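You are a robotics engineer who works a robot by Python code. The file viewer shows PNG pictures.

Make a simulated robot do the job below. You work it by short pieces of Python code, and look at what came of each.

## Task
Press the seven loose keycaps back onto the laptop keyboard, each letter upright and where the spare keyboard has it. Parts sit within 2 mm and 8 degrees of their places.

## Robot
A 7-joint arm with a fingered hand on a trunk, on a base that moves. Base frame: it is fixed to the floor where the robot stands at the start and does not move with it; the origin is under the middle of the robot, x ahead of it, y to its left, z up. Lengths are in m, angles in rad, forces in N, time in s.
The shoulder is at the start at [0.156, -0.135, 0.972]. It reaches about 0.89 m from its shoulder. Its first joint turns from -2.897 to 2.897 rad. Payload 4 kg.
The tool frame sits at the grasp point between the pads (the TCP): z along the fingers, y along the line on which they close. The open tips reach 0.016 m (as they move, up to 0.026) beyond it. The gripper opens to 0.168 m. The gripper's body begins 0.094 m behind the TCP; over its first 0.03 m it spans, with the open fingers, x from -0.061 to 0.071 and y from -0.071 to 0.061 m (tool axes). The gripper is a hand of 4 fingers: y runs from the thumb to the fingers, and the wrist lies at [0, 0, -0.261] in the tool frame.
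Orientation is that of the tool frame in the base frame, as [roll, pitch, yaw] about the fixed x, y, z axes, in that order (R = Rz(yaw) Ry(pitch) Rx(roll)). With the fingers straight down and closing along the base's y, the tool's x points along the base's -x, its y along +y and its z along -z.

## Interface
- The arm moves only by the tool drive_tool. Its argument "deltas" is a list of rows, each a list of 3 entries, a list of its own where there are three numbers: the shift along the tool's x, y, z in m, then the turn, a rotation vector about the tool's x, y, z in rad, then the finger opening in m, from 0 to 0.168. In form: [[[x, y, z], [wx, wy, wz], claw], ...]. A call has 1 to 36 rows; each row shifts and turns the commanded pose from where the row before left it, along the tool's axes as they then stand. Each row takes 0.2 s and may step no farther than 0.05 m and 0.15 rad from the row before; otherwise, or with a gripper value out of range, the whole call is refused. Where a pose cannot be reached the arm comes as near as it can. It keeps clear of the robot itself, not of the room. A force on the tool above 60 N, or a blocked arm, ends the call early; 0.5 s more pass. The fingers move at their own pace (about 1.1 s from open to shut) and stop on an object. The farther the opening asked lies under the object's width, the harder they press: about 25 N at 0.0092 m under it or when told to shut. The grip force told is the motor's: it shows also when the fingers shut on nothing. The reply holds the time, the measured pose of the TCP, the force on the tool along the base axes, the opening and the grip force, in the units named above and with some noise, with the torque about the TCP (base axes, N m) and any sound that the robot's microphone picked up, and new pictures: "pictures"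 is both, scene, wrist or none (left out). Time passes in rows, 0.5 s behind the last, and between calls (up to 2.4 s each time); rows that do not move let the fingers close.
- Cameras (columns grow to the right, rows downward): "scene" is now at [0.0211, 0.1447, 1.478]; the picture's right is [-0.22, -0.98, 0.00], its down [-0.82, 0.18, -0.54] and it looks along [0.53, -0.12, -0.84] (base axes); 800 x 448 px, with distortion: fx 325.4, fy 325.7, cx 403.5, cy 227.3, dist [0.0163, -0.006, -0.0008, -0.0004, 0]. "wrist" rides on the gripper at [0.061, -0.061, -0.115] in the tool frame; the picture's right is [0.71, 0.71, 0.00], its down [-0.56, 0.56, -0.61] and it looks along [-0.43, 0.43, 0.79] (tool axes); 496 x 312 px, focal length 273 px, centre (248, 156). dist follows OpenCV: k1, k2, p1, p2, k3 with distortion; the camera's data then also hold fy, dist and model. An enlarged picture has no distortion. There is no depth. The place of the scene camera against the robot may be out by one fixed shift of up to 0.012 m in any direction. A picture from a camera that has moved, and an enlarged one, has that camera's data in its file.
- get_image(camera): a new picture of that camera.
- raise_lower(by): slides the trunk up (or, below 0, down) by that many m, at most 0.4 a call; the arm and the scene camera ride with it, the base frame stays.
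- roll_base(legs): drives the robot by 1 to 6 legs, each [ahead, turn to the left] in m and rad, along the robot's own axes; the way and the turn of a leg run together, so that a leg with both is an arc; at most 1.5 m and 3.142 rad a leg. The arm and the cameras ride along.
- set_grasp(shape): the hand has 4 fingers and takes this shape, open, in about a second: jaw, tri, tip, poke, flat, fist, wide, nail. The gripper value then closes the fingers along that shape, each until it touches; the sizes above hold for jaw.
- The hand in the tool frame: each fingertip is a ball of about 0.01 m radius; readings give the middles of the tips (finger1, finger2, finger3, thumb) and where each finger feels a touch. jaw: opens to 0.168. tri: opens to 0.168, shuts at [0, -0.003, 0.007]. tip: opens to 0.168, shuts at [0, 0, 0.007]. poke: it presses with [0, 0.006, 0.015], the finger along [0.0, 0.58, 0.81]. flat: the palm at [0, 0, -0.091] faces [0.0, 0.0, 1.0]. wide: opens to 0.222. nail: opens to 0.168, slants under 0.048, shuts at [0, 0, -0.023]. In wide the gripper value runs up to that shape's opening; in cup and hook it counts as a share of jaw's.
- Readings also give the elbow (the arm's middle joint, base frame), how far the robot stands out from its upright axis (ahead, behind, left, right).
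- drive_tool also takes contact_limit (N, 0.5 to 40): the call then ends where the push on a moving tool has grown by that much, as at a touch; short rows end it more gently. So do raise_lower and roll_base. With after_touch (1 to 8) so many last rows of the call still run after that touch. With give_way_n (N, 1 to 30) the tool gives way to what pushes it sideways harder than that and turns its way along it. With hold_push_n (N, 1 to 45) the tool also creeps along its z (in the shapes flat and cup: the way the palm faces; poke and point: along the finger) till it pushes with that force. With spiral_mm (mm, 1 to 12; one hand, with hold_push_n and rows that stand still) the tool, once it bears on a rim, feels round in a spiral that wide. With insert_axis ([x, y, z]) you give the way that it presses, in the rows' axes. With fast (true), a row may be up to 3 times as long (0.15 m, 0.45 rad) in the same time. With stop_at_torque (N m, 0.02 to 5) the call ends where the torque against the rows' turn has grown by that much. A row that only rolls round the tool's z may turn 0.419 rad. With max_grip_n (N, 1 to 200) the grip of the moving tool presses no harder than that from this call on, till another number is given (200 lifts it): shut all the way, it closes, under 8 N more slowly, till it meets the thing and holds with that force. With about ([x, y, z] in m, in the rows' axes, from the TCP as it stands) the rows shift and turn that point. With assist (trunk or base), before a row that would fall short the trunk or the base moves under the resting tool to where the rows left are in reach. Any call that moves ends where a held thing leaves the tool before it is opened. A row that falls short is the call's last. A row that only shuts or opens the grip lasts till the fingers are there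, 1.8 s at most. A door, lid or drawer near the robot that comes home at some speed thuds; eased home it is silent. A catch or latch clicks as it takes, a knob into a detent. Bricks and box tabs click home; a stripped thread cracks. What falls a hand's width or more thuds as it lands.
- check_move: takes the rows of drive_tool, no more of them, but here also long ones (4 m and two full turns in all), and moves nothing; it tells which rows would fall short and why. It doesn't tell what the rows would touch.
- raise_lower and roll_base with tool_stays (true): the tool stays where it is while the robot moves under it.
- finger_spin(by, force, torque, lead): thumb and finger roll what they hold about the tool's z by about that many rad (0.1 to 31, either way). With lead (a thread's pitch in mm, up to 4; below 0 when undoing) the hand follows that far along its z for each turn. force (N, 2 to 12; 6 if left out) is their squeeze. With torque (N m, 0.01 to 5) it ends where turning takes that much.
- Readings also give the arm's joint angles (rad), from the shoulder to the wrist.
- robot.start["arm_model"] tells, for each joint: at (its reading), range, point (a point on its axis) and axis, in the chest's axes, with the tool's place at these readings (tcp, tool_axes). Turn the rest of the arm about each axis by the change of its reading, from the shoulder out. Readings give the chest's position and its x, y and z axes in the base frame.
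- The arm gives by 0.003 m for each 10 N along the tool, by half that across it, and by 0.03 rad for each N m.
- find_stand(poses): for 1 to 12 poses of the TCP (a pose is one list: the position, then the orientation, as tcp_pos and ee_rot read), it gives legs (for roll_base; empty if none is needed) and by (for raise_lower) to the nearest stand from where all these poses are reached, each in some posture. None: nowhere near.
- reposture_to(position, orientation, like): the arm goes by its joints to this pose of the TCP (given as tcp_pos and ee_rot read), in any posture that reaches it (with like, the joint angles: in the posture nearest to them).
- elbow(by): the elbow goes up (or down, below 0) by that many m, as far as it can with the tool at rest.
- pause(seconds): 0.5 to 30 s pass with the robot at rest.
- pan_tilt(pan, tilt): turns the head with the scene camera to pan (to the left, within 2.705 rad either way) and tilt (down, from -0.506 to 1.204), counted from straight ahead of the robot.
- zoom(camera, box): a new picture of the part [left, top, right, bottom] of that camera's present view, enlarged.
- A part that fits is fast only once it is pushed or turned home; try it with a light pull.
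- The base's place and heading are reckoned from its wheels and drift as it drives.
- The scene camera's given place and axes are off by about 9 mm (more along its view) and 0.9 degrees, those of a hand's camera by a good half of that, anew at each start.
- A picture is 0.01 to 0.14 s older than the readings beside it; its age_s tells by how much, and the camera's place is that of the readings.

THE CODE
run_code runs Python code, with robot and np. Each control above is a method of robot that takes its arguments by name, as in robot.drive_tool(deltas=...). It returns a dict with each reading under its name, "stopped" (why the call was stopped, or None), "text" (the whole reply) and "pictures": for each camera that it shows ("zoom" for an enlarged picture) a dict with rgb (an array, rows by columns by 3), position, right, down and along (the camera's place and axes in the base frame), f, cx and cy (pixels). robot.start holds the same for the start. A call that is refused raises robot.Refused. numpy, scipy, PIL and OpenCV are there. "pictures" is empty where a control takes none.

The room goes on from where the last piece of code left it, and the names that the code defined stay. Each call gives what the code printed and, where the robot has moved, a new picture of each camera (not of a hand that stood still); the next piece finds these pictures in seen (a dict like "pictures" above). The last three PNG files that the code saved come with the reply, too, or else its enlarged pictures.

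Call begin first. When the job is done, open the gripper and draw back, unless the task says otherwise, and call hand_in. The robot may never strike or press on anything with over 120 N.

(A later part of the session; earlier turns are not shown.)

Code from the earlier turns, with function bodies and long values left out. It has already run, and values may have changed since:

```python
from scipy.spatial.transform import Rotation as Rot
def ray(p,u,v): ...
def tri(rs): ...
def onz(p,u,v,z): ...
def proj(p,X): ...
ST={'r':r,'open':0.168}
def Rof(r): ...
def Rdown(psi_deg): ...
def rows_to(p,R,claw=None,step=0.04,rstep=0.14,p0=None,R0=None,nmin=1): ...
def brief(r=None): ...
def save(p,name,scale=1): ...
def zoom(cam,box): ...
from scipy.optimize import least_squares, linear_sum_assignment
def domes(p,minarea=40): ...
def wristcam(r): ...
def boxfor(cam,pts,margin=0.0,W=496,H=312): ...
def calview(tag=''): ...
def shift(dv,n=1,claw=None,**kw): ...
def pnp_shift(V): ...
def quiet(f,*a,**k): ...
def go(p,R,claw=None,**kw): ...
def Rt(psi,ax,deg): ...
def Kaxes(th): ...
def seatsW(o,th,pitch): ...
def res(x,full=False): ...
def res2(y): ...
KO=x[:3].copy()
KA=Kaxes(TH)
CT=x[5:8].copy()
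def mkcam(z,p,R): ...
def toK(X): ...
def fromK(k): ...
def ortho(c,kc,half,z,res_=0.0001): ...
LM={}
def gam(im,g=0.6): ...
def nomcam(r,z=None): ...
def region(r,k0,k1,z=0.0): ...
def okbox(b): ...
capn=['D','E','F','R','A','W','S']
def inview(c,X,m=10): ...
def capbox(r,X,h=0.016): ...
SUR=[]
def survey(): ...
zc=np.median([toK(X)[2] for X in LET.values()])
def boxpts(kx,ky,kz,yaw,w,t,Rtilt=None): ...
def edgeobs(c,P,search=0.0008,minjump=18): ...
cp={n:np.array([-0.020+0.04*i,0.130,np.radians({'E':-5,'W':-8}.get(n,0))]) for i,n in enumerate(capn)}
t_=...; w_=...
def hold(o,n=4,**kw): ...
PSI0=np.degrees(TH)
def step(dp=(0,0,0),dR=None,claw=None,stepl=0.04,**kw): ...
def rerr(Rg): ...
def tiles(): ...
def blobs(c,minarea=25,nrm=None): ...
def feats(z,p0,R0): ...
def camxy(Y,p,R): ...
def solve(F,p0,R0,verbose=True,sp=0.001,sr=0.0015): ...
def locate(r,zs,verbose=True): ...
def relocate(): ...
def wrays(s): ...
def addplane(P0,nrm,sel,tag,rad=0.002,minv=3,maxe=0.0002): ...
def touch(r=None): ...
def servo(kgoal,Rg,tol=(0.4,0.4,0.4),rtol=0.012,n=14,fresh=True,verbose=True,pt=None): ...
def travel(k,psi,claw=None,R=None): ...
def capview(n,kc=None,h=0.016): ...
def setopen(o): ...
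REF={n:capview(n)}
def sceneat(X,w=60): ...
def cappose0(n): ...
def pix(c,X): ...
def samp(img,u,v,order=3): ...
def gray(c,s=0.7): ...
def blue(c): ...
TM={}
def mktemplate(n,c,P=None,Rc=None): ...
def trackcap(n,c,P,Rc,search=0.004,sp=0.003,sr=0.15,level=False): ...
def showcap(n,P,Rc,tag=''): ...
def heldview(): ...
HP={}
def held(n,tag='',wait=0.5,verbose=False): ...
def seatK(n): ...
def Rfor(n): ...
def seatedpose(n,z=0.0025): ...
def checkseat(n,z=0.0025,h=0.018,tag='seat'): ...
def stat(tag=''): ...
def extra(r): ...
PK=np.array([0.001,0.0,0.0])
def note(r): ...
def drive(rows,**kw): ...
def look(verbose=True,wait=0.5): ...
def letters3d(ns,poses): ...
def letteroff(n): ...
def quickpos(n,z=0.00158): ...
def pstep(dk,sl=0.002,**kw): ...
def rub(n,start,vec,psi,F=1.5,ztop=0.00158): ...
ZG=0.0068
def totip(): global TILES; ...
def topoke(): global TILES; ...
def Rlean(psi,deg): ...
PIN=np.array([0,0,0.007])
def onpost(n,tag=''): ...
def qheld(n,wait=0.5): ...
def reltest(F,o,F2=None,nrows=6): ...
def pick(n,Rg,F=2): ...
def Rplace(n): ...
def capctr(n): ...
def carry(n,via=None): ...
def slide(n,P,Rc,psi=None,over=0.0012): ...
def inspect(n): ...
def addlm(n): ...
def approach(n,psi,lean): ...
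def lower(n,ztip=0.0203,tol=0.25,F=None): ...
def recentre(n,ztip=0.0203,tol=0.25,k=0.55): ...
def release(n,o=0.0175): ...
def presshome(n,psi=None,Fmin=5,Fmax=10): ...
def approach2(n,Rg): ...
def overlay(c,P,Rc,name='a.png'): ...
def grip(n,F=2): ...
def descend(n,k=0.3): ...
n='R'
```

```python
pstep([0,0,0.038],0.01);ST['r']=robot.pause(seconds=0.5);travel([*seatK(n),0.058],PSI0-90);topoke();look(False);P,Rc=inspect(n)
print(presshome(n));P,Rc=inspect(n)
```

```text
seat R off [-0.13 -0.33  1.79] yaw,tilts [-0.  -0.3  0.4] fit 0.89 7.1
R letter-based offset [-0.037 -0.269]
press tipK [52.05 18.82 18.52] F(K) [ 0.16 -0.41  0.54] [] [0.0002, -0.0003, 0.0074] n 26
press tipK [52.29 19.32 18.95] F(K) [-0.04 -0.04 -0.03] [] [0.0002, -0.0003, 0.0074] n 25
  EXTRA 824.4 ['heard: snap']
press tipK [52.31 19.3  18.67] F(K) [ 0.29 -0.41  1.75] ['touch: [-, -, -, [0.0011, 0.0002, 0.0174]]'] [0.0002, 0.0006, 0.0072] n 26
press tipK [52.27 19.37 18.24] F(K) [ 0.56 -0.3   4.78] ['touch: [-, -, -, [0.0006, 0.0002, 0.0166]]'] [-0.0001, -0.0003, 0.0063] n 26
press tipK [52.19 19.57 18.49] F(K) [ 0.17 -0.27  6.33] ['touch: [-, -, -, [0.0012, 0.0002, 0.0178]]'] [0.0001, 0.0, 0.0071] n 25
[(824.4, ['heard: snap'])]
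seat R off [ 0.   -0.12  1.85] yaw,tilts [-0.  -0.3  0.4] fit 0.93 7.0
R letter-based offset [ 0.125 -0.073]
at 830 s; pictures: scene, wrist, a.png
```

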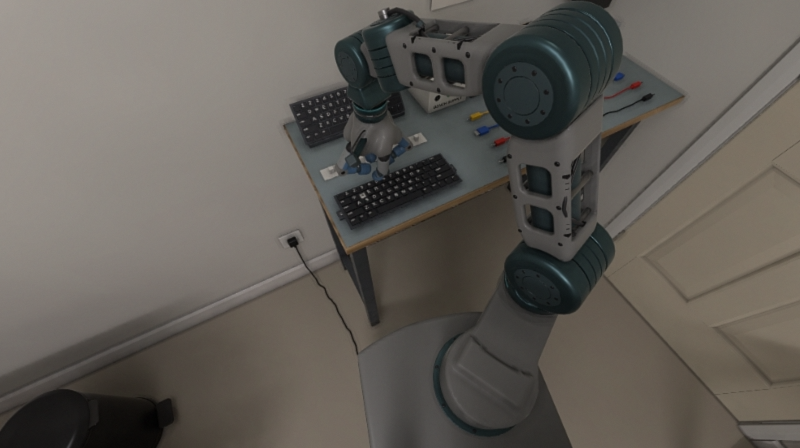

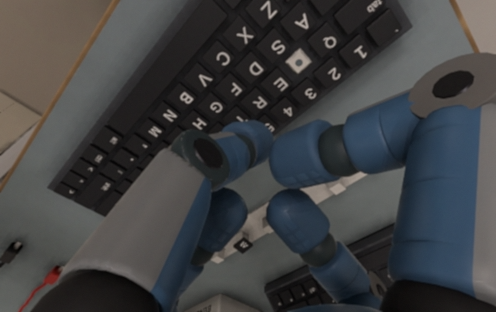

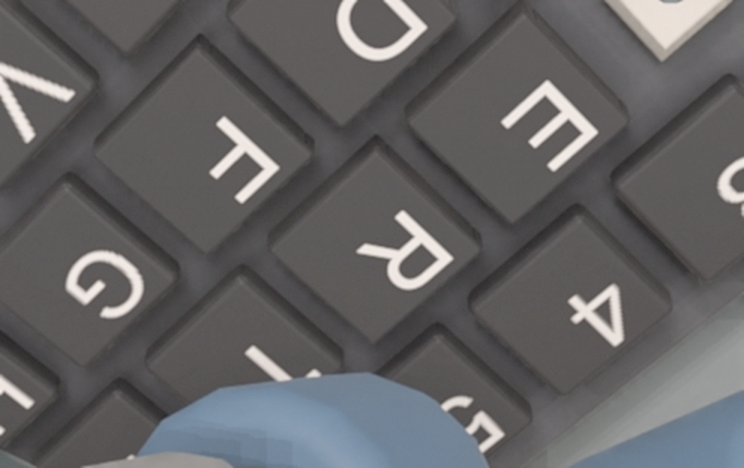

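```python
addlm('R')
n='W';mktemplate(n,SUR[3]['caps']['W'])
travel([0.10,0.05,0.07],-75);totip();hold(0.07,5)
WV=[]
for k,psi in (([0.15,0.09,0.055],-75),([0.18,0.09,0.055],-30),([0.18,0.11,0.06],-5)):
    travel(k,psi);look();c=capview(n,h=0.018);WV.append(c)
P,Rc=cappose0(n);Rc=KA@Rot.from_euler('y',-15,degrees=True).as_matrix()@KA.T@Rc
for c in WV:
    P1,R1,s1,s2=trackcap(n,c,P,Rc,sr=0.5);print(np.round(toK(P1)*1e3,2),np.round(np.degrees(Rot.from_matrix(KA.T@R1).as_euler('zyx')),1),s1,s2)
# joint 6-dof outline fit
def capcorn(P,Rc): return np.array([P+Rc@[a*w_/2,b*w_/2,-c_*t_] for c_ in (0,1) for a,b in((-1,-1),(1,-1),(1,1),(-1,1))])
Pw,Rw=P1,R1
for srch in (0.0018,0.0009,0.0006):
    EO=[(c,edgeobs(c,capcorn(Pw,Rw),search=srch)) for c in WV]
    def f(v):
        Pc=capcorn(Pw+v[:3],Rw@Rot.from_rotvec(v[3:]).as_matrix());o=[]
        for c,eo in EO:
            uv=np.array([proj(c,X) for X in Pc]);ppm=c['f']/((Pc[0]-c['position'])@c['along'])
            for a_,b_,q in eo:
                e=uv[b_]-uv[a_];o.append((e[0]*(q-uv[a_])[1]-e[1]*(q-uv[a_])[0])/np.linalg.norm(e)/ppm*1e3)
        return np.array(o)
    so=least_squares(f,np.zeros(6),loss='cauchy',f_scale=0.1,x_scale=[1e-3]*3+[.1]*3);Pw=Pw+so.x[:3];Rw=Rw@Rot.from_rotvec(so.x[3:]).as_matrix()
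print('outline',np.round(toK(Pw)*1e3,2),np.round(np.degrees(Rot.from_matrix(KA.T@Rw).as_euler('zyx')),1),np.median(np.abs(so.fun)),KA.T@Rw)
for i,c in enumerate(WV): overlay(c,Pw,Rw,'w%d.png'%i)
```

```text
R letter-based offset [ 0.124 -0.074]
open 0.0224 0.0 [-0.0003, 0.0193, 0.0069] [-0.0004, -0.02, 0.0073]
locate n=11/19 rms 0.036 sd [0.03 0.04 0.06] d [-0.72 -1.04  0.68] [0.7 1.  0.3] K [150.76  87.9   55.66]
locate n=21/25 rms 0.025 sd [0.02 0.03 0.06] d [-1.47 -0.83 -0.39] [ 0.4 -0.5  2.6] K [179.46  89.14  55.49]
locate n=31/41 rms 0.030 sd [0.04 0.03 0.06] d [-1.03 -0.99 -0.31] [-0.6  0.2 -1.2] K [180.53 108.67  60.47]
[177.5  129.8    3.98] [ 84.  -15.2  -0.4] 0.864232771733331 2.4828035918716496
[177.78 130.25   3.33] [ 84.2 -15.2   0. ] 0.9374206999297473 3.3858652180659026
[177.84 129.92   3.78] [ 84.2 -14.7  -0. ] 0.8664841577462081 4.558942285611772
outline [178.04 130.24   3.44] [ 84.  -15.3   0. ] 0.019790954298368718 [[ 0.1007 -0.9592 -0.2643]
 [ 0.9945  0.1045 -0.0004]
 [ 0.028  -0.2628  0.9644]]
at 845 s; pictures: scene, wrist, w0.png, w1.png, w2.png
```

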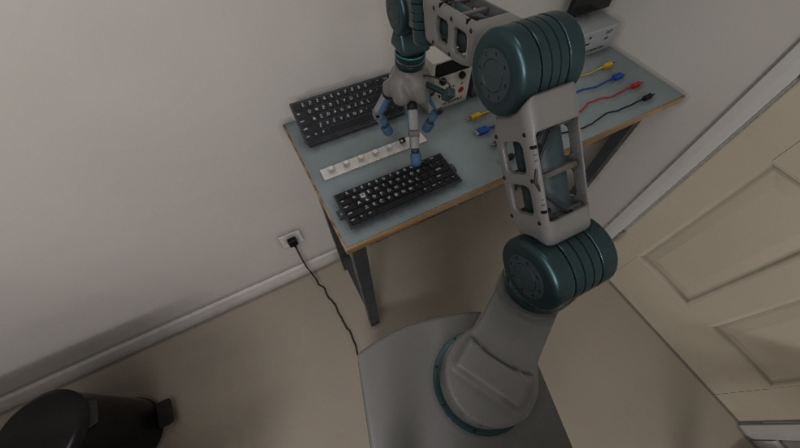

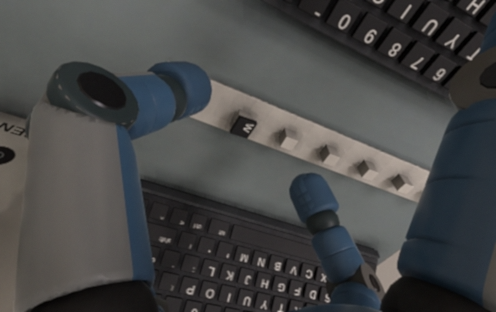

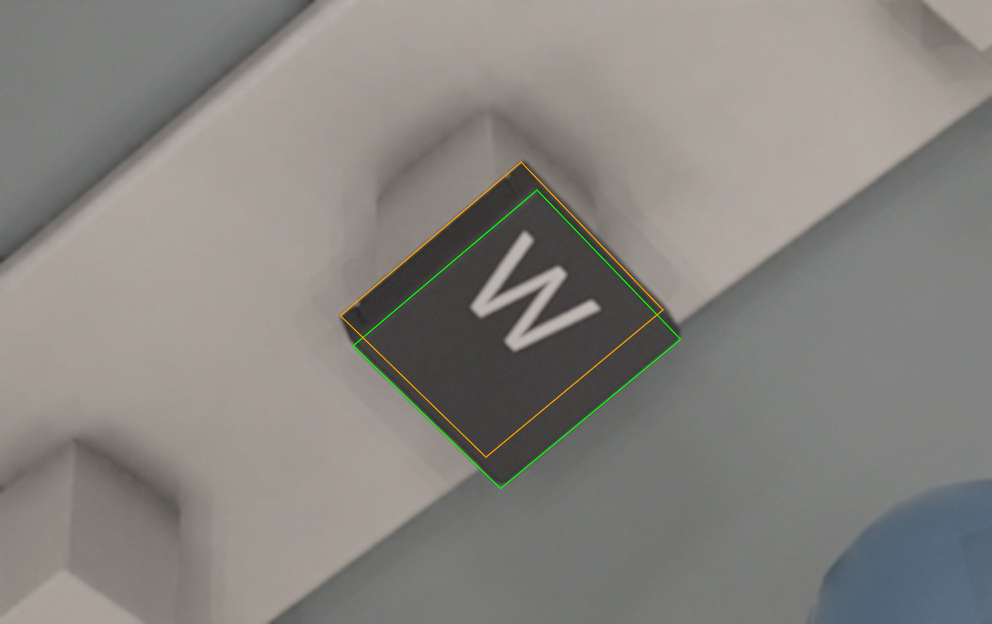

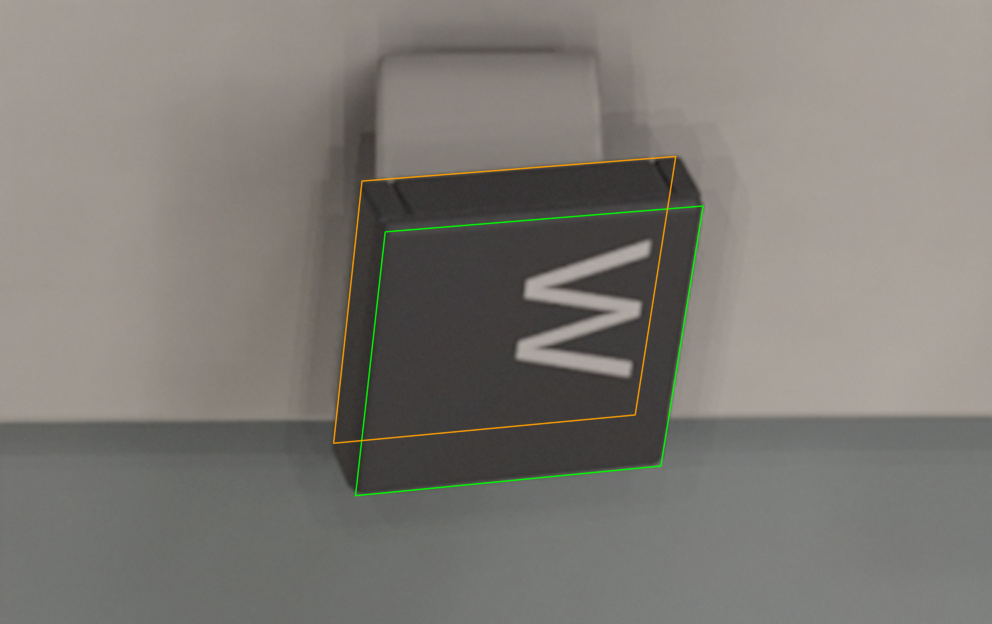

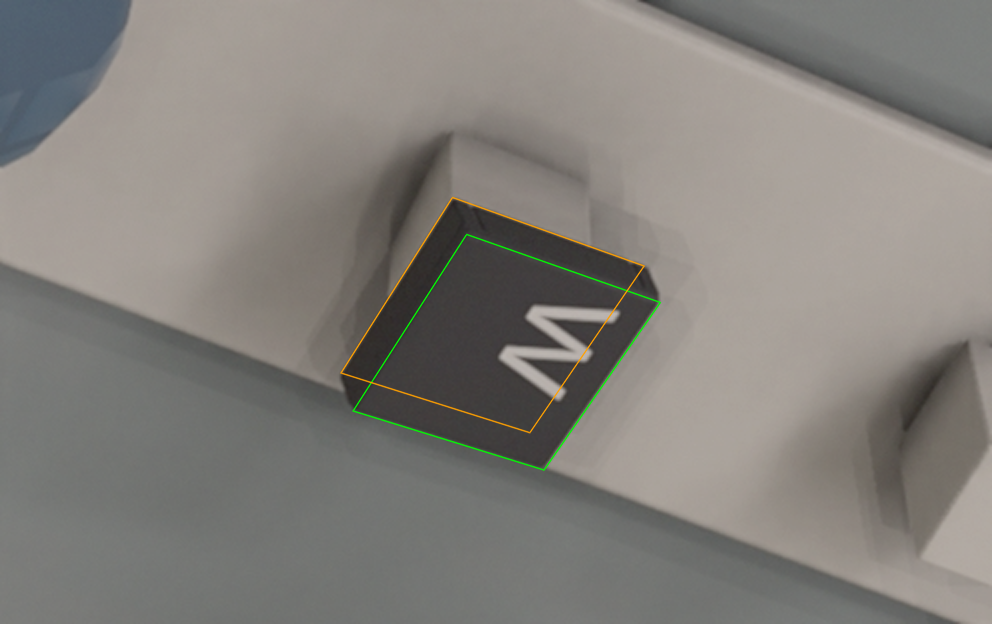

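```python
mktemplate(n,WV[0],Pw,Rw)
mid=toK(Pw-0.002*Rw[:,2]);print(mid*1e3)
psi=PSI0-90-6;Rg=Rlean(psi,-2)
travel([0.15,0.08,0.06],-60);hold(0.014,6,max_grip_n=200);hold(0.022,5)
travel([*mid[:2],0.06],psi,R=Rg)
servo([*mid[:2],0.021],Rg,tol=(0.8,0.8,1),pt=PIN,verbose=False)
servo([*mid[:2],0.008],Rg,tol=(0.9,0.9,1),pt=PIN,fresh=False,verbose=False)
ok=servo([*mid[:2],mid[2]-0.0005],Rg,tol=(0.5,0.5,0.35),pt=PIN,fresh=False,n=20,verbose=False);look()
REF[n]=heldview();P,Rc,s1,s2=trackcap(n,REF[n],Pw,Rw);showcap(n,P,Rc,'before');print(ok,s1,s2,touch())
HP[n]=(ST['R'].T@(P-ST['p']),ST['R'].T@Rc);overlay(REF[n],Pw,Rw)
```

```text
[178.5645 130.2387   1.5101]
locate n=5/9 rms 0.019 sd [0.04 0.05 0.08] d [-1.35 -2.67  0.2 ] [ 0.1  0.2 -0.6] K [178.32 130.16   8.28]
before W K [178.06 130.26   3.35] yaw,tilts [ 83.9 -15.6   0.1] in tool [0.1  0.06 4.94] normal in tool [ 0.299 -0.028 -0.954]
True 0.9849962645396015 5.827961255132327 []
at 863 s; pictures: scene, wrist, a.png
```

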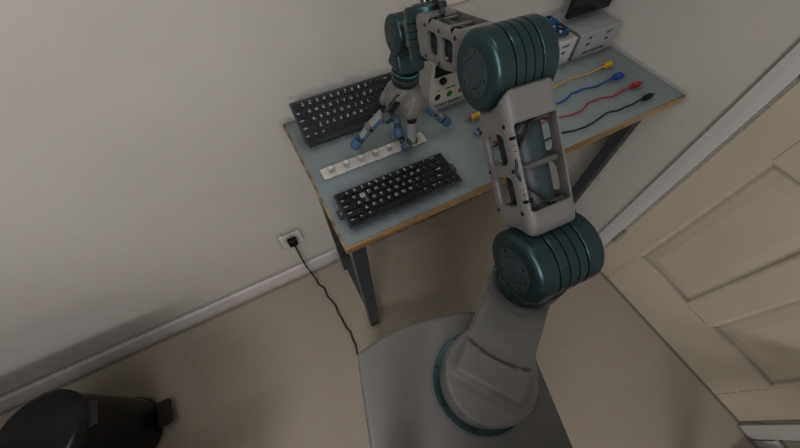

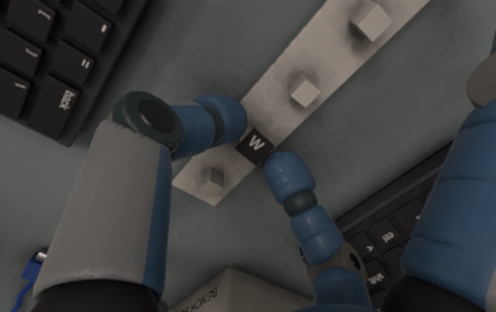

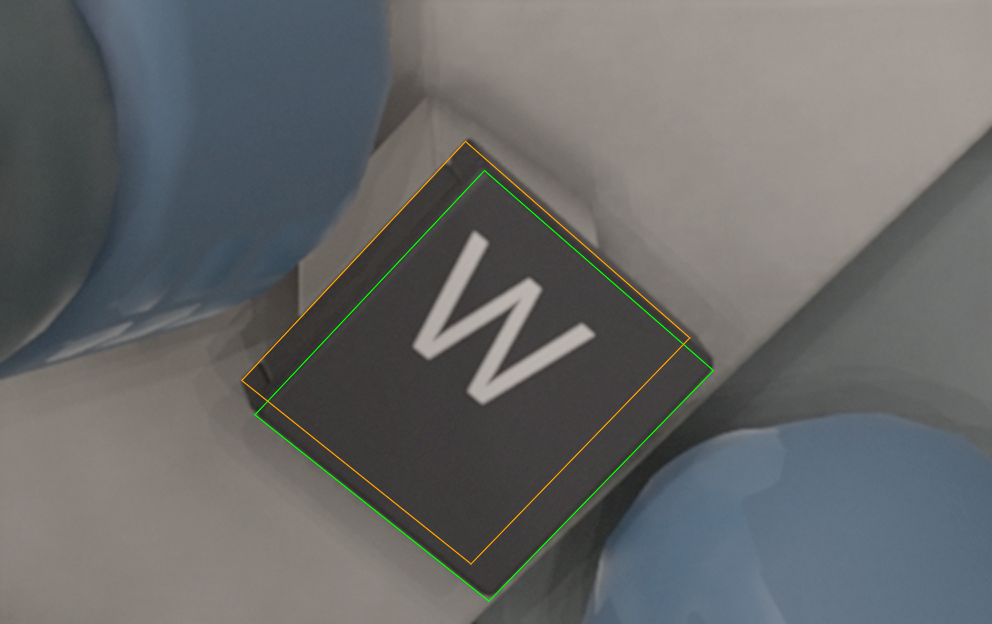

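```python
mktemplate(n,REF[n],Pw,Rw)
r=hold(0.009,8,max_grip_n=2);held(n,'gripped')
Rg=Rlean(PSI0-90,-2);pt=capctr(n)
ok=servo([0.1792,0.12975,0.0022],Rg,tol=(0.35,0.45,0.6),pt=pt,fresh=False,n=25,verbose=False);print(ok)
held(n,'squared');overlay(ST['c'],*ST['cap'],name='w0.png')
if ok:
    hold(0.009,4,max_grip_n=1);hold(0.0185,8);hold(0.022,5);P,Rc=onpost(n,'settled');overlay(heldview(),P,Rc,name='w1.png')
```

```text
gripped W K [177.85 130.56   3.63] yaw,tilts [ 85.6 -14.9  -0.7] in tool [0.36 0.48 4.69] normal in tool [ 0.29  -0.014 -0.957]
   fit 0.92 8.2 tcpK [178.32 130.03   8.31] n 4 0.0121 2.5 [-0.65, -0.11, 0.18] ['touch: [-, [-0.0007, 0.0079, 0.0068], -, [0.0001, -0.0069, 0.0069]]'] [0.0, 0.016, 0.0072] [-0.0002, -0.0149, 0.0069]
True
squared W K [178.68 130.27   3.58] yaw,tilts [ 90.8 -14.    1.1] in tool [0.36 0.62 4.65] normal in tool [ 0.274 -0.018 -0.961]
   fit 0.89 8.2 tcpK [179.19 129.65   8.22] n 4 0.0121 2.2 [0.36, 0.15, -0.07] ['touch: [-, [-0.0002, 0.0082, 0.0076], -, [-0.0007, -0.0073, 0.0077]]'] [0.0, 0.016, 0.0072] [-0.0002, -0.0149, 0.0069]
settled W K [179.17 130.41   2.34] yaw,tilts [91.3 -0.1  0. ] in tool [-0.19  0.75  5.86] normal in tool [ 0.036 -0.    -0.999]
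at 873 s; pictures: scene, wrist, w0.png, w1.png
```

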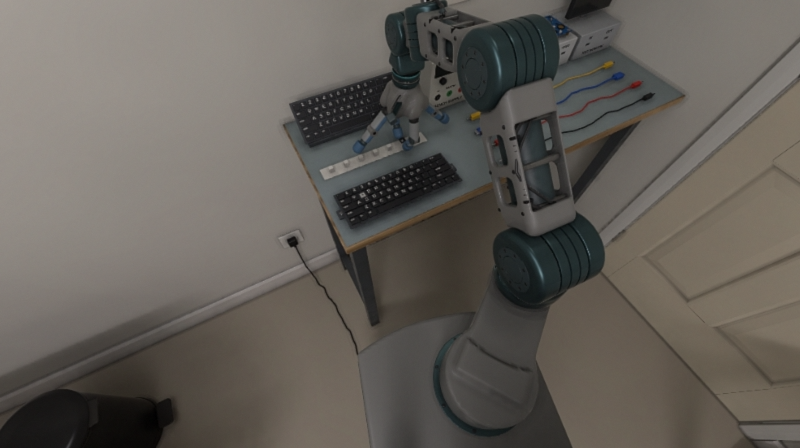

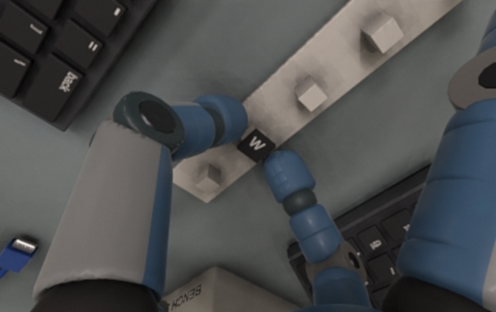

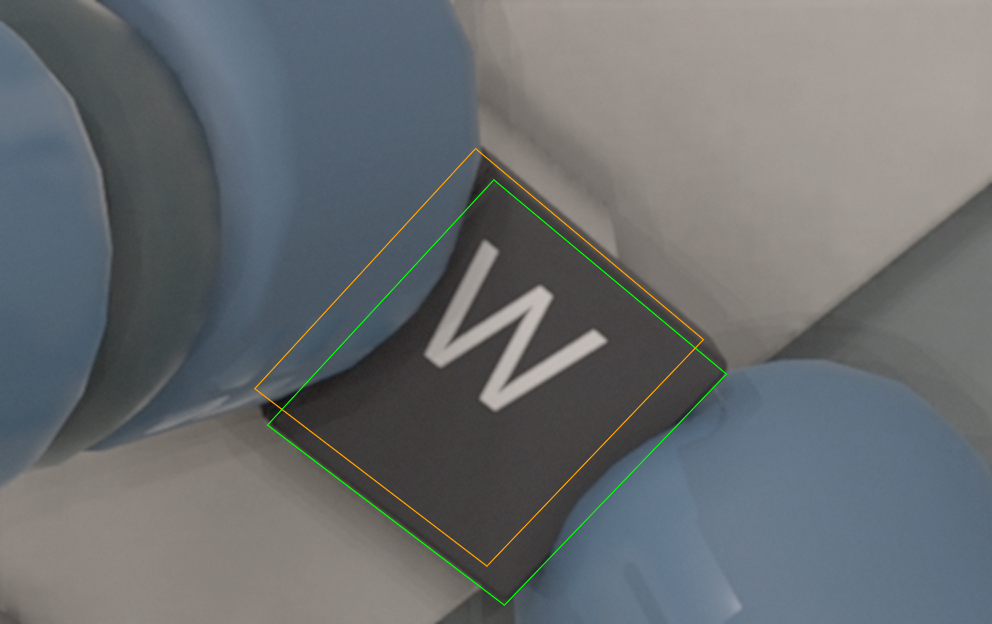

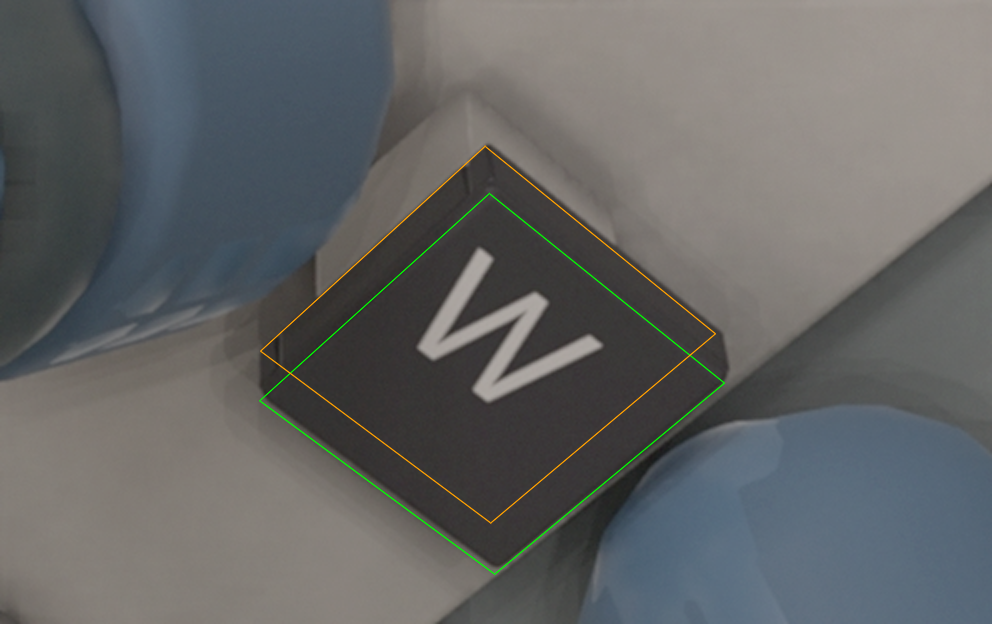

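```python
LOFF={m:letteroff(m) for m in capn}
def letteroff(m): return LOFF[m]
o,dv=ST['p']+ST['R']@CT,None
dv=P-o;Pz=o+dv*((KO[2]+zc-o[2])/dv[2])
cp['W']=np.r_[toK(Pz)[:2],np.radians(1.3)];print(cp['W'])
Rg=Rlean(PSI0-90+1.3,-2)
ok=servo([*cp[n][:2],ZG-0.007],Rg,tol=(0.5,0.5,0.35),pt=PIN,fresh=False,n=20,verbose=False);look()
REF[n]=heldview();mktemplate(n,REF[n]);P,Rc=cappose0(n);HP[n]=(ST['R'].T@(P-ST['p']),ST['R'].T@Rc);showcap(n,P,Rc,'before');overlay(REF[n],P,Rc,'w0.png')
if ok: grip(n)
```

```text
[0.1791 0.1303 0.0227]
locate n=3/10 rms 0.030 sd [0.06 0.1  0.1 ] d [-1.04  0.08 -1.28] [0.1 0.6 1.1] K [179.64 130.65   7.  ]
before W K [179.09 130.31   2.51] yaw,tilts [91.3  0.  -0. ] in tool [ 0.4  -0.32  4.5 ] normal in tool [ 0.034  0.    -0.999]
[[0.1199, -0.0001, -0.0091], [0.001, 0.0155, 0.0073], [-0.1176, -0.0012, -0.0063], [0.0002, -0.0151, 0.0068]]
gripped W K [179.57 131.33   1.93] yaw,tilts [90.5 -0.4  0.2] in tool [0.11 0.2  4.82] normal in tool [ 0.04  -0.004 -0.999]
   fit 0.88 5.5 tcpK [179.84 131.14   6.74] n 2 0.0098 2.1 [-0.09, 0.08, 0.38] ['touch: [-, [0.0004, 0.0071, 0.0067], -, [0.0005, -0.0081, 0.0077]]'] [0.001, 0.0155, 0.0073] [0.0002, -0.0151, 0.0068]
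lift5 W K [177.73 131.12   7.5 ] yaw,tilts [90.5 -0.2  0.5] in tool [0.1  0.22 4.8 ] normal in tool [ 0.038 -0.007 -0.999]
   fit 0.92 5.3 tcpK [177.99 130.9   12.3 ] n 5 0.01 2.1 [-0.02, 0.16, 0.06] ['touch: [-, [-0.0003, 0.0088, 0.007], -, [0.0002, -0.0078, 0.0068]]'] [0.001, 0.0155, 0.0073] [0.0002, -0.0151, 0.0068]
at 880 s; pictures: scene, wrist, w0.png, a.png
```

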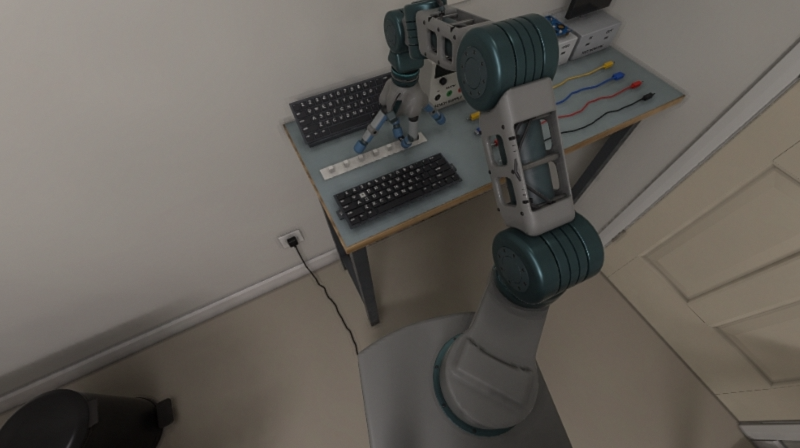

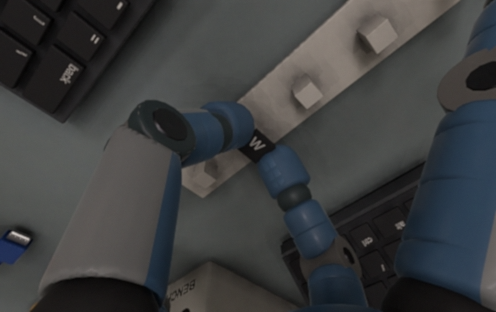

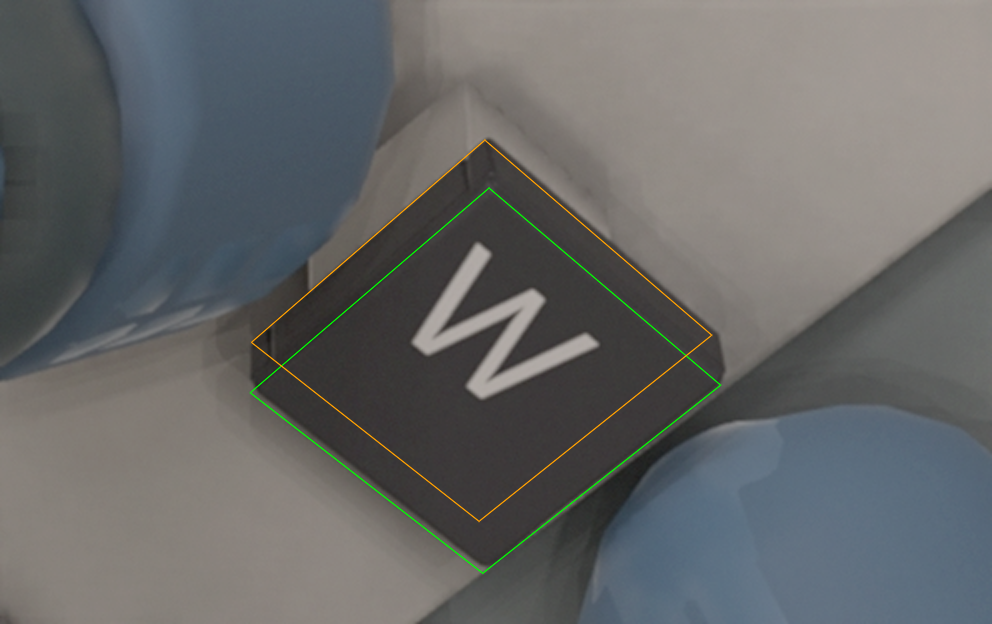

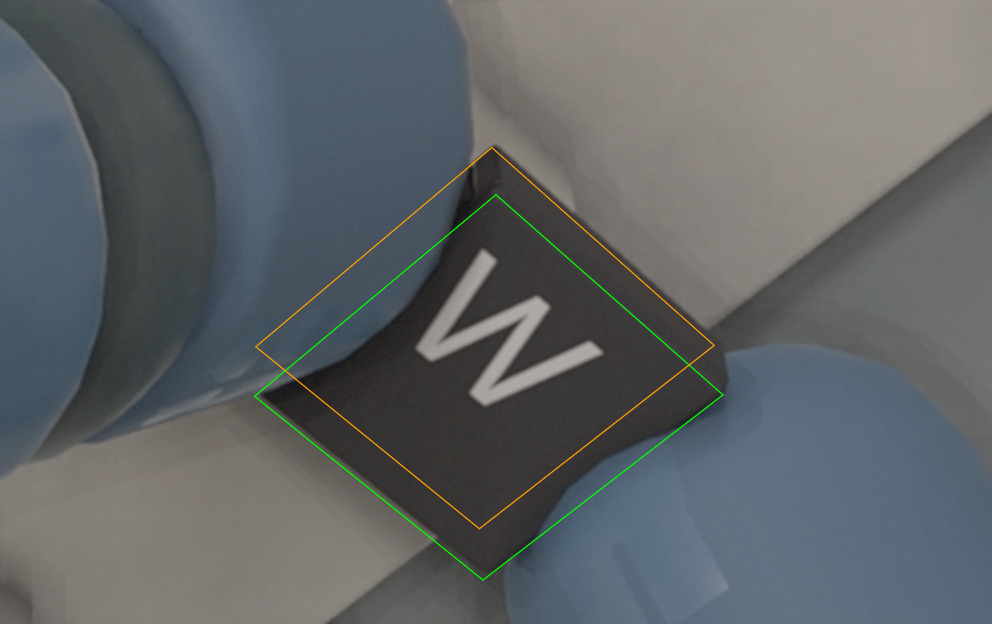

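```python
carry(n,via=([0.04,0.03,0.06],-80));brief()
ok=descend(n);overlay(ST['c'],*ST['cap'])
```

```text
over W K [13.38 14.41 39.95] yaw,tilts [0.5 0.  0.1] in tool [0.32 0.05 4.44] normal in tool [ 0.033  0.001 -0.999]
   fit 0.93 3.6 tcpK [13.34 13.94 44.38] n 37 0.01 2.4 [0.26, 0.37, -0.18] ['touch: [-, [-0.0004, 0.0082, 0.0063], -, [0.0002, -0.008, 0.0067]]'] [0.001, 0.0155, 0.0073] [0.0002, -0.0151, 0.0068]
t 886.8 p [0.4866, 0.1273, 0.9112] rot [3.14, -0.035, 0.284] psi -163.73 F [0.0, 0.3, -0.1] open 0.01 gf 2.4 q [0.654, -1.328, 0.257, 1.859, 0.023, 0.995, 1.941]
27 W K [14.53 18.5  23.48] yaw,tilts [ 0.1  1.7 -0. ] in tool [0.38 0.45 4.48] normal in tool [ 0.032  0.03  -0.999]
   fit 0.86 2.5 tcpK [14.08 17.97 27.95] n 30 0.0095 1.2 [0.05, -0.19, -0.02] ['touch: [-, [-0.0002, 0.0082, 0.0065], -, [0.0002, -0.0075, 0.0065]]'] [-0.0008, 0.0156, 0.0081] [0.0002, -0.0151, 0.0068]
final W K [14.69 19.2  15.45] yaw,tilts [ 0.1  1.7 -0. ] in tool [0.38 0.45 4.48] normal in tool [ 0.033  0.03  -0.999]
   fit 0.95 2.5 tcpK [14.24 18.66 19.91] n 28 0.0095 1.1 [-0.34, 0.08, -0.2] ['touch: [-, [0.0005, 0.0076, 0.0064], -, [0.0005, -0.0077, 0.0076]]'] [-0.0008, 0.0156, 0.0081] [0.0002, -0.0151, 0.0068]
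err [0.2622 0.198 ] ok True
at 895 s; pictures: scene, wrist, a.png
```

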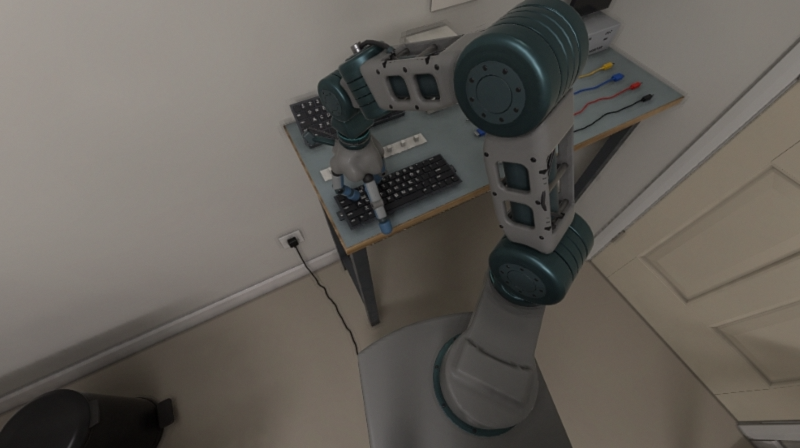

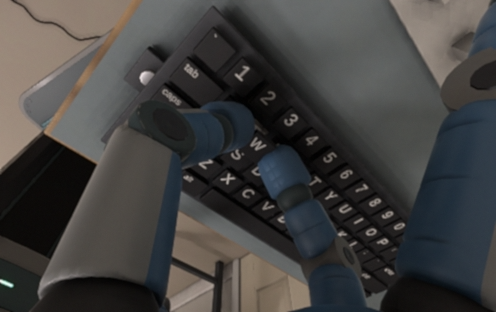

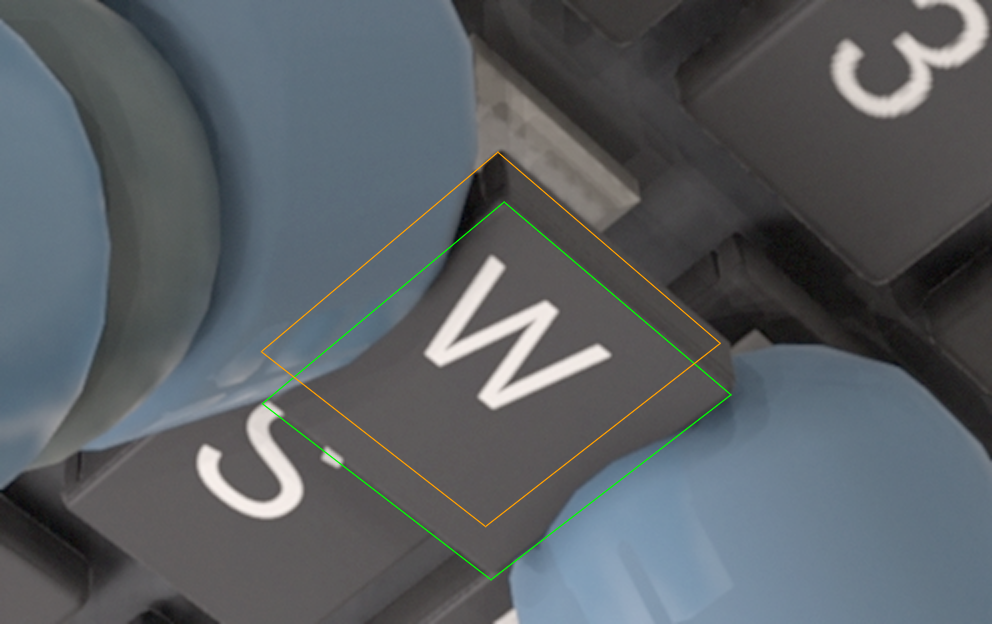

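```python
P,Rc=release(n,0.018)
```

```text
0.019 0.1 [[0.1243, 0.0004, -0.0125], [0.0005, 0.0189, 0.0066], [-0.1242, 0.0002, -0.012], [0.0001, -0.0194, 0.0059]] []
seat W off [-2.42 -3.29  6.36] yaw,tilts [-13.   -0.5  -3.1] fit 0.64 9.0
at 898 s; pictures: scene, wrist, a.png
```

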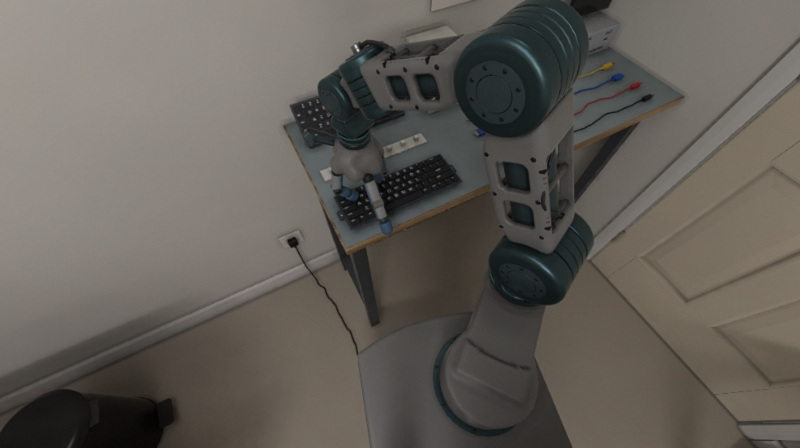

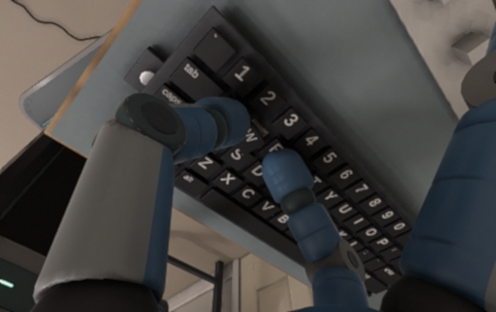

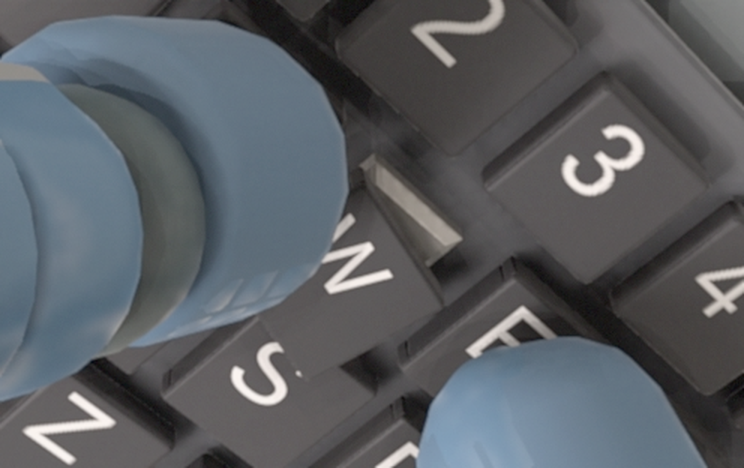

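```python
pstep([0,0,0.038],0.005);hold(0.08,5,max_grip_n=200)
def measure(n,P,Rc,poses,h=0.022):
    V=[];rs=[];est=[]
    for k,psi in poses:
        travel(k,psi);look(False);c=capview(n,toK(P),h);V.append(c)
        P1,R1,s1,s2=trackcap(n,c,P,Rc,sr=0.5);print('  view',np.round((toK(P1)-np.r_[seatK(n),0])*1e3,2),np.round(np.degrees(Rot.from_matrix(KA.T@R1).as_euler('zyx')),1),'%.2f %.1f'%(s1,s2))
        qc=TM[n]['Q'].mean(0);L3=P1+R1@qc;d_=L3-c['position'];rs.append((c['position'],d_/np.linalg.norm(d_)));est.append(R1);P,Rc=P1,R1
    X,e=tri(rs);Rm=Rot.from_matrix(est).mean().as_matrix();P=X-Rm@qc
    print(n,'off',np.round((toK(P)-np.r_[seatK(n),0])*1e3,2),'yaw,tilts',np.round(np.degrees(Rot.from_matrix(KA.T@Rm).as_euler('zyx')),1),np.round(np.array(e)*1e3,3))
    for i,c in enumerate(V[:3]): overlay(c,P,Rm,'w%d.png'%i)
    return P,Rm
POS=lambda n:[([*seatK(n),0.058],p) for p in (-150,-75,10)]
P,Rc=measure(n,P,Rc,POS(n))
```

```text
view [-2.   -3.76  5.52] [-14.1  -0.1  -4.7] 0.80 10.6
  view [-1.86 -4.05  5.29] [-14.2  -0.5  -4.6] 0.80 10.9
  view [-1.52 -4.07  5.45] [-14.    0.2  -5.2] 0.83 11.8
W off [-1.73 -3.9   4.94] yaw,tilts [-14.1  -0.1  -4.9] [0.017 0.009 0.025]
at 909 s; pictures: scene, wrist, w0.png, w1.png, w2.png
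```

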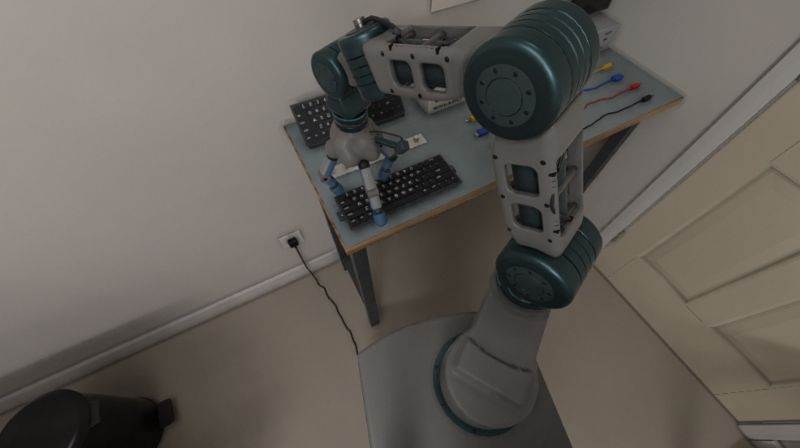

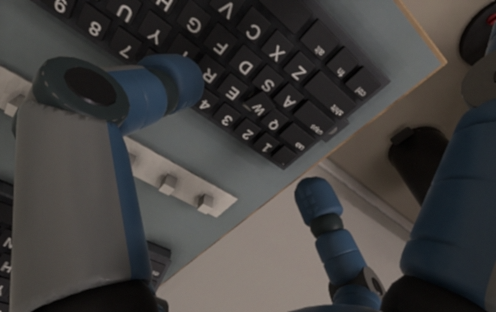

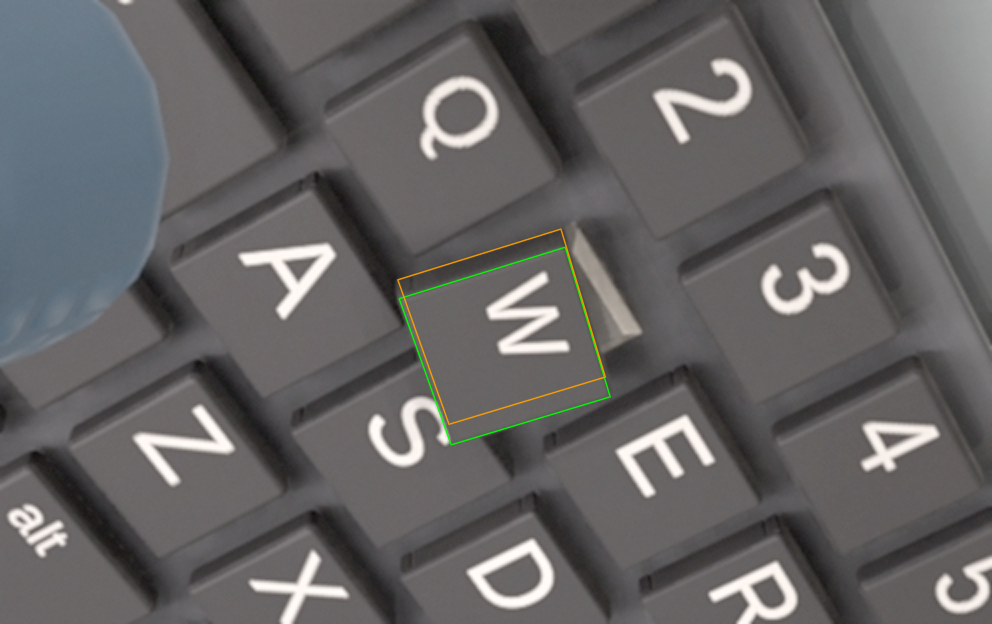

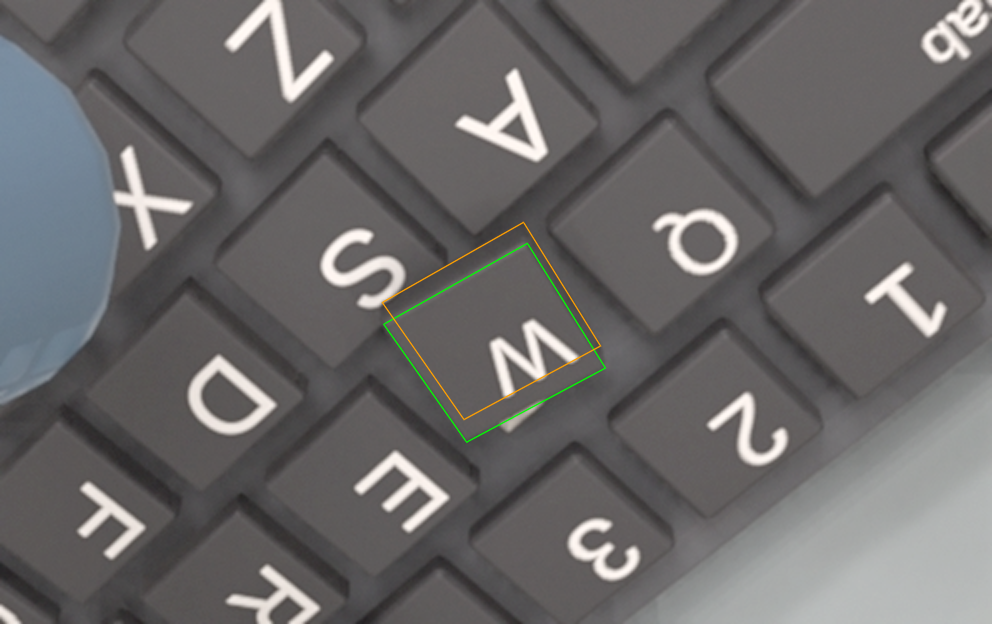

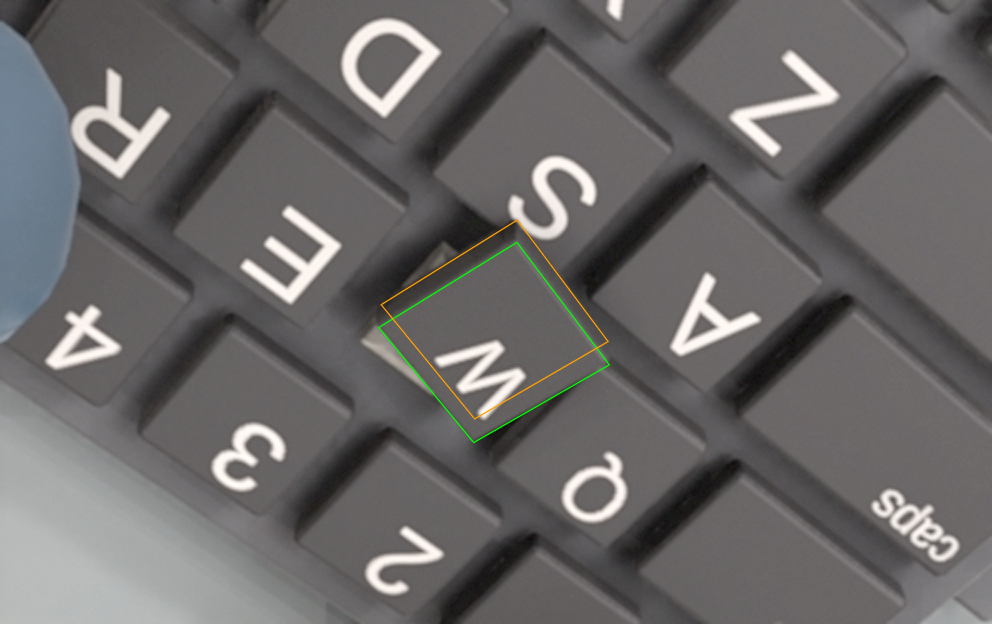

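```python
def nudge(n,P,Rc,at,vec,turn,psi,F=1.2,N=3):
    k=toK(P);nz=KA.T@Rc[:,2];at=np.array(at);st=k[:2]+at;ztop=k[2]-(nz[:2]@at)/nz[2]
    servo([*st,ztop+0.0235],Rdown(psi),tol=(0.8,0.8,1),pt=PK,verbose=False)
    servo([*st,ztop+0.0192],Rdown(psi),tol=(0.6,0.6,0.7),pt=PK,verbose=False,fresh=False,n=12)
    def press(F):
        for i in range(9):
            if ST['r']['mean force'][2]>F or (touch() and ST['r']['mean force'][2]>0.6*F): break
            if toK(ST['p'])[2]<0.0178: break
            pstep([0,0,-0.0006]);look(False,0.6)
    press(F);stat('down')
    goal=toK(ST['p']+ST['R']@PK)[:2]+np.array(vec)
    for i in range(N):
        d=(goal-toK(ST['p']+ST['R']@PK)[:2])/(N-i);Fz=ST['r']['mean force'][2]
        step(KA@np.array([*d,np.clip((Fz-2.0)*0.0003,-0.0005,0.0006)]),np.array([0,0,np.radians(turn)/N]),stepl=0.0004);look(False,0.6);stat('drag');press(1.0)
    stat('end')
    pstep([0,0,0.005]);pstep([0,0,0.034],0.01);look(False)
travel([*seatK(n),0.06],PSI0-90-10);topoke()
nudge(n,P,Rc,[0.0022,-0.0006],[0.001,0.0024],10,PSI0-90-10,N=2)
Rg_=Rot.from_rotvec([0,0,np.radians(6)]).as_matrix()@Rc
c=capview(n,toK(P),0.02);P1,R1,s1,s2=trackcap(n,c,P+KA@[0.001,0.002,-0.001],Rg_,sr=0.5)
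print(np.round((toK(P1)-np.r_[seatK(n),0])*1e3,2),np.round(np.degrees(Rot.from_matrix(KA.T@R1).as_euler('zyx')),1),s1,s2);overlay(c,P1,R1)
```

```text
down tipK [14.8 15.  22.2] F(K) [-0.41  0.05  2.3 ] ['touch: [-, -, -, [0.0012, 0.0, 0.0187]]'] [-0.0001, 0.0012, 0.007] n 18
drag tipK [15.09 15.88 21.47] F(K) [-0.21 -0.19  3.08] ['touch: [-, -, -, [0.0023, -0.0005, 0.0175]]'] [-0.0001, -0.0001, 0.0055] n 14
drag tipK [14.27 17.62 21.82] F(K) [ 0.75 -0.48  1.98] ['touch: [-, -, -, [0.0004, -0.0005, 0.0175]]'] [0.0001, 0.0002, 0.0076] n 16
end tipK [14.27 17.62 21.82] F(K) [ 0.75 -0.48  1.98] ['touch: [-, -, -, [0.0004, -0.0005, 0.0175]]'] [0.0001, 0.0002, 0.0076] n 16
[-2.11 -3.69  5.35] [-13.1  -0.5  -4.4] 0.8825675004078571 9.269837209172957
at 932 s; pictures: scene, wrist, a.png
```

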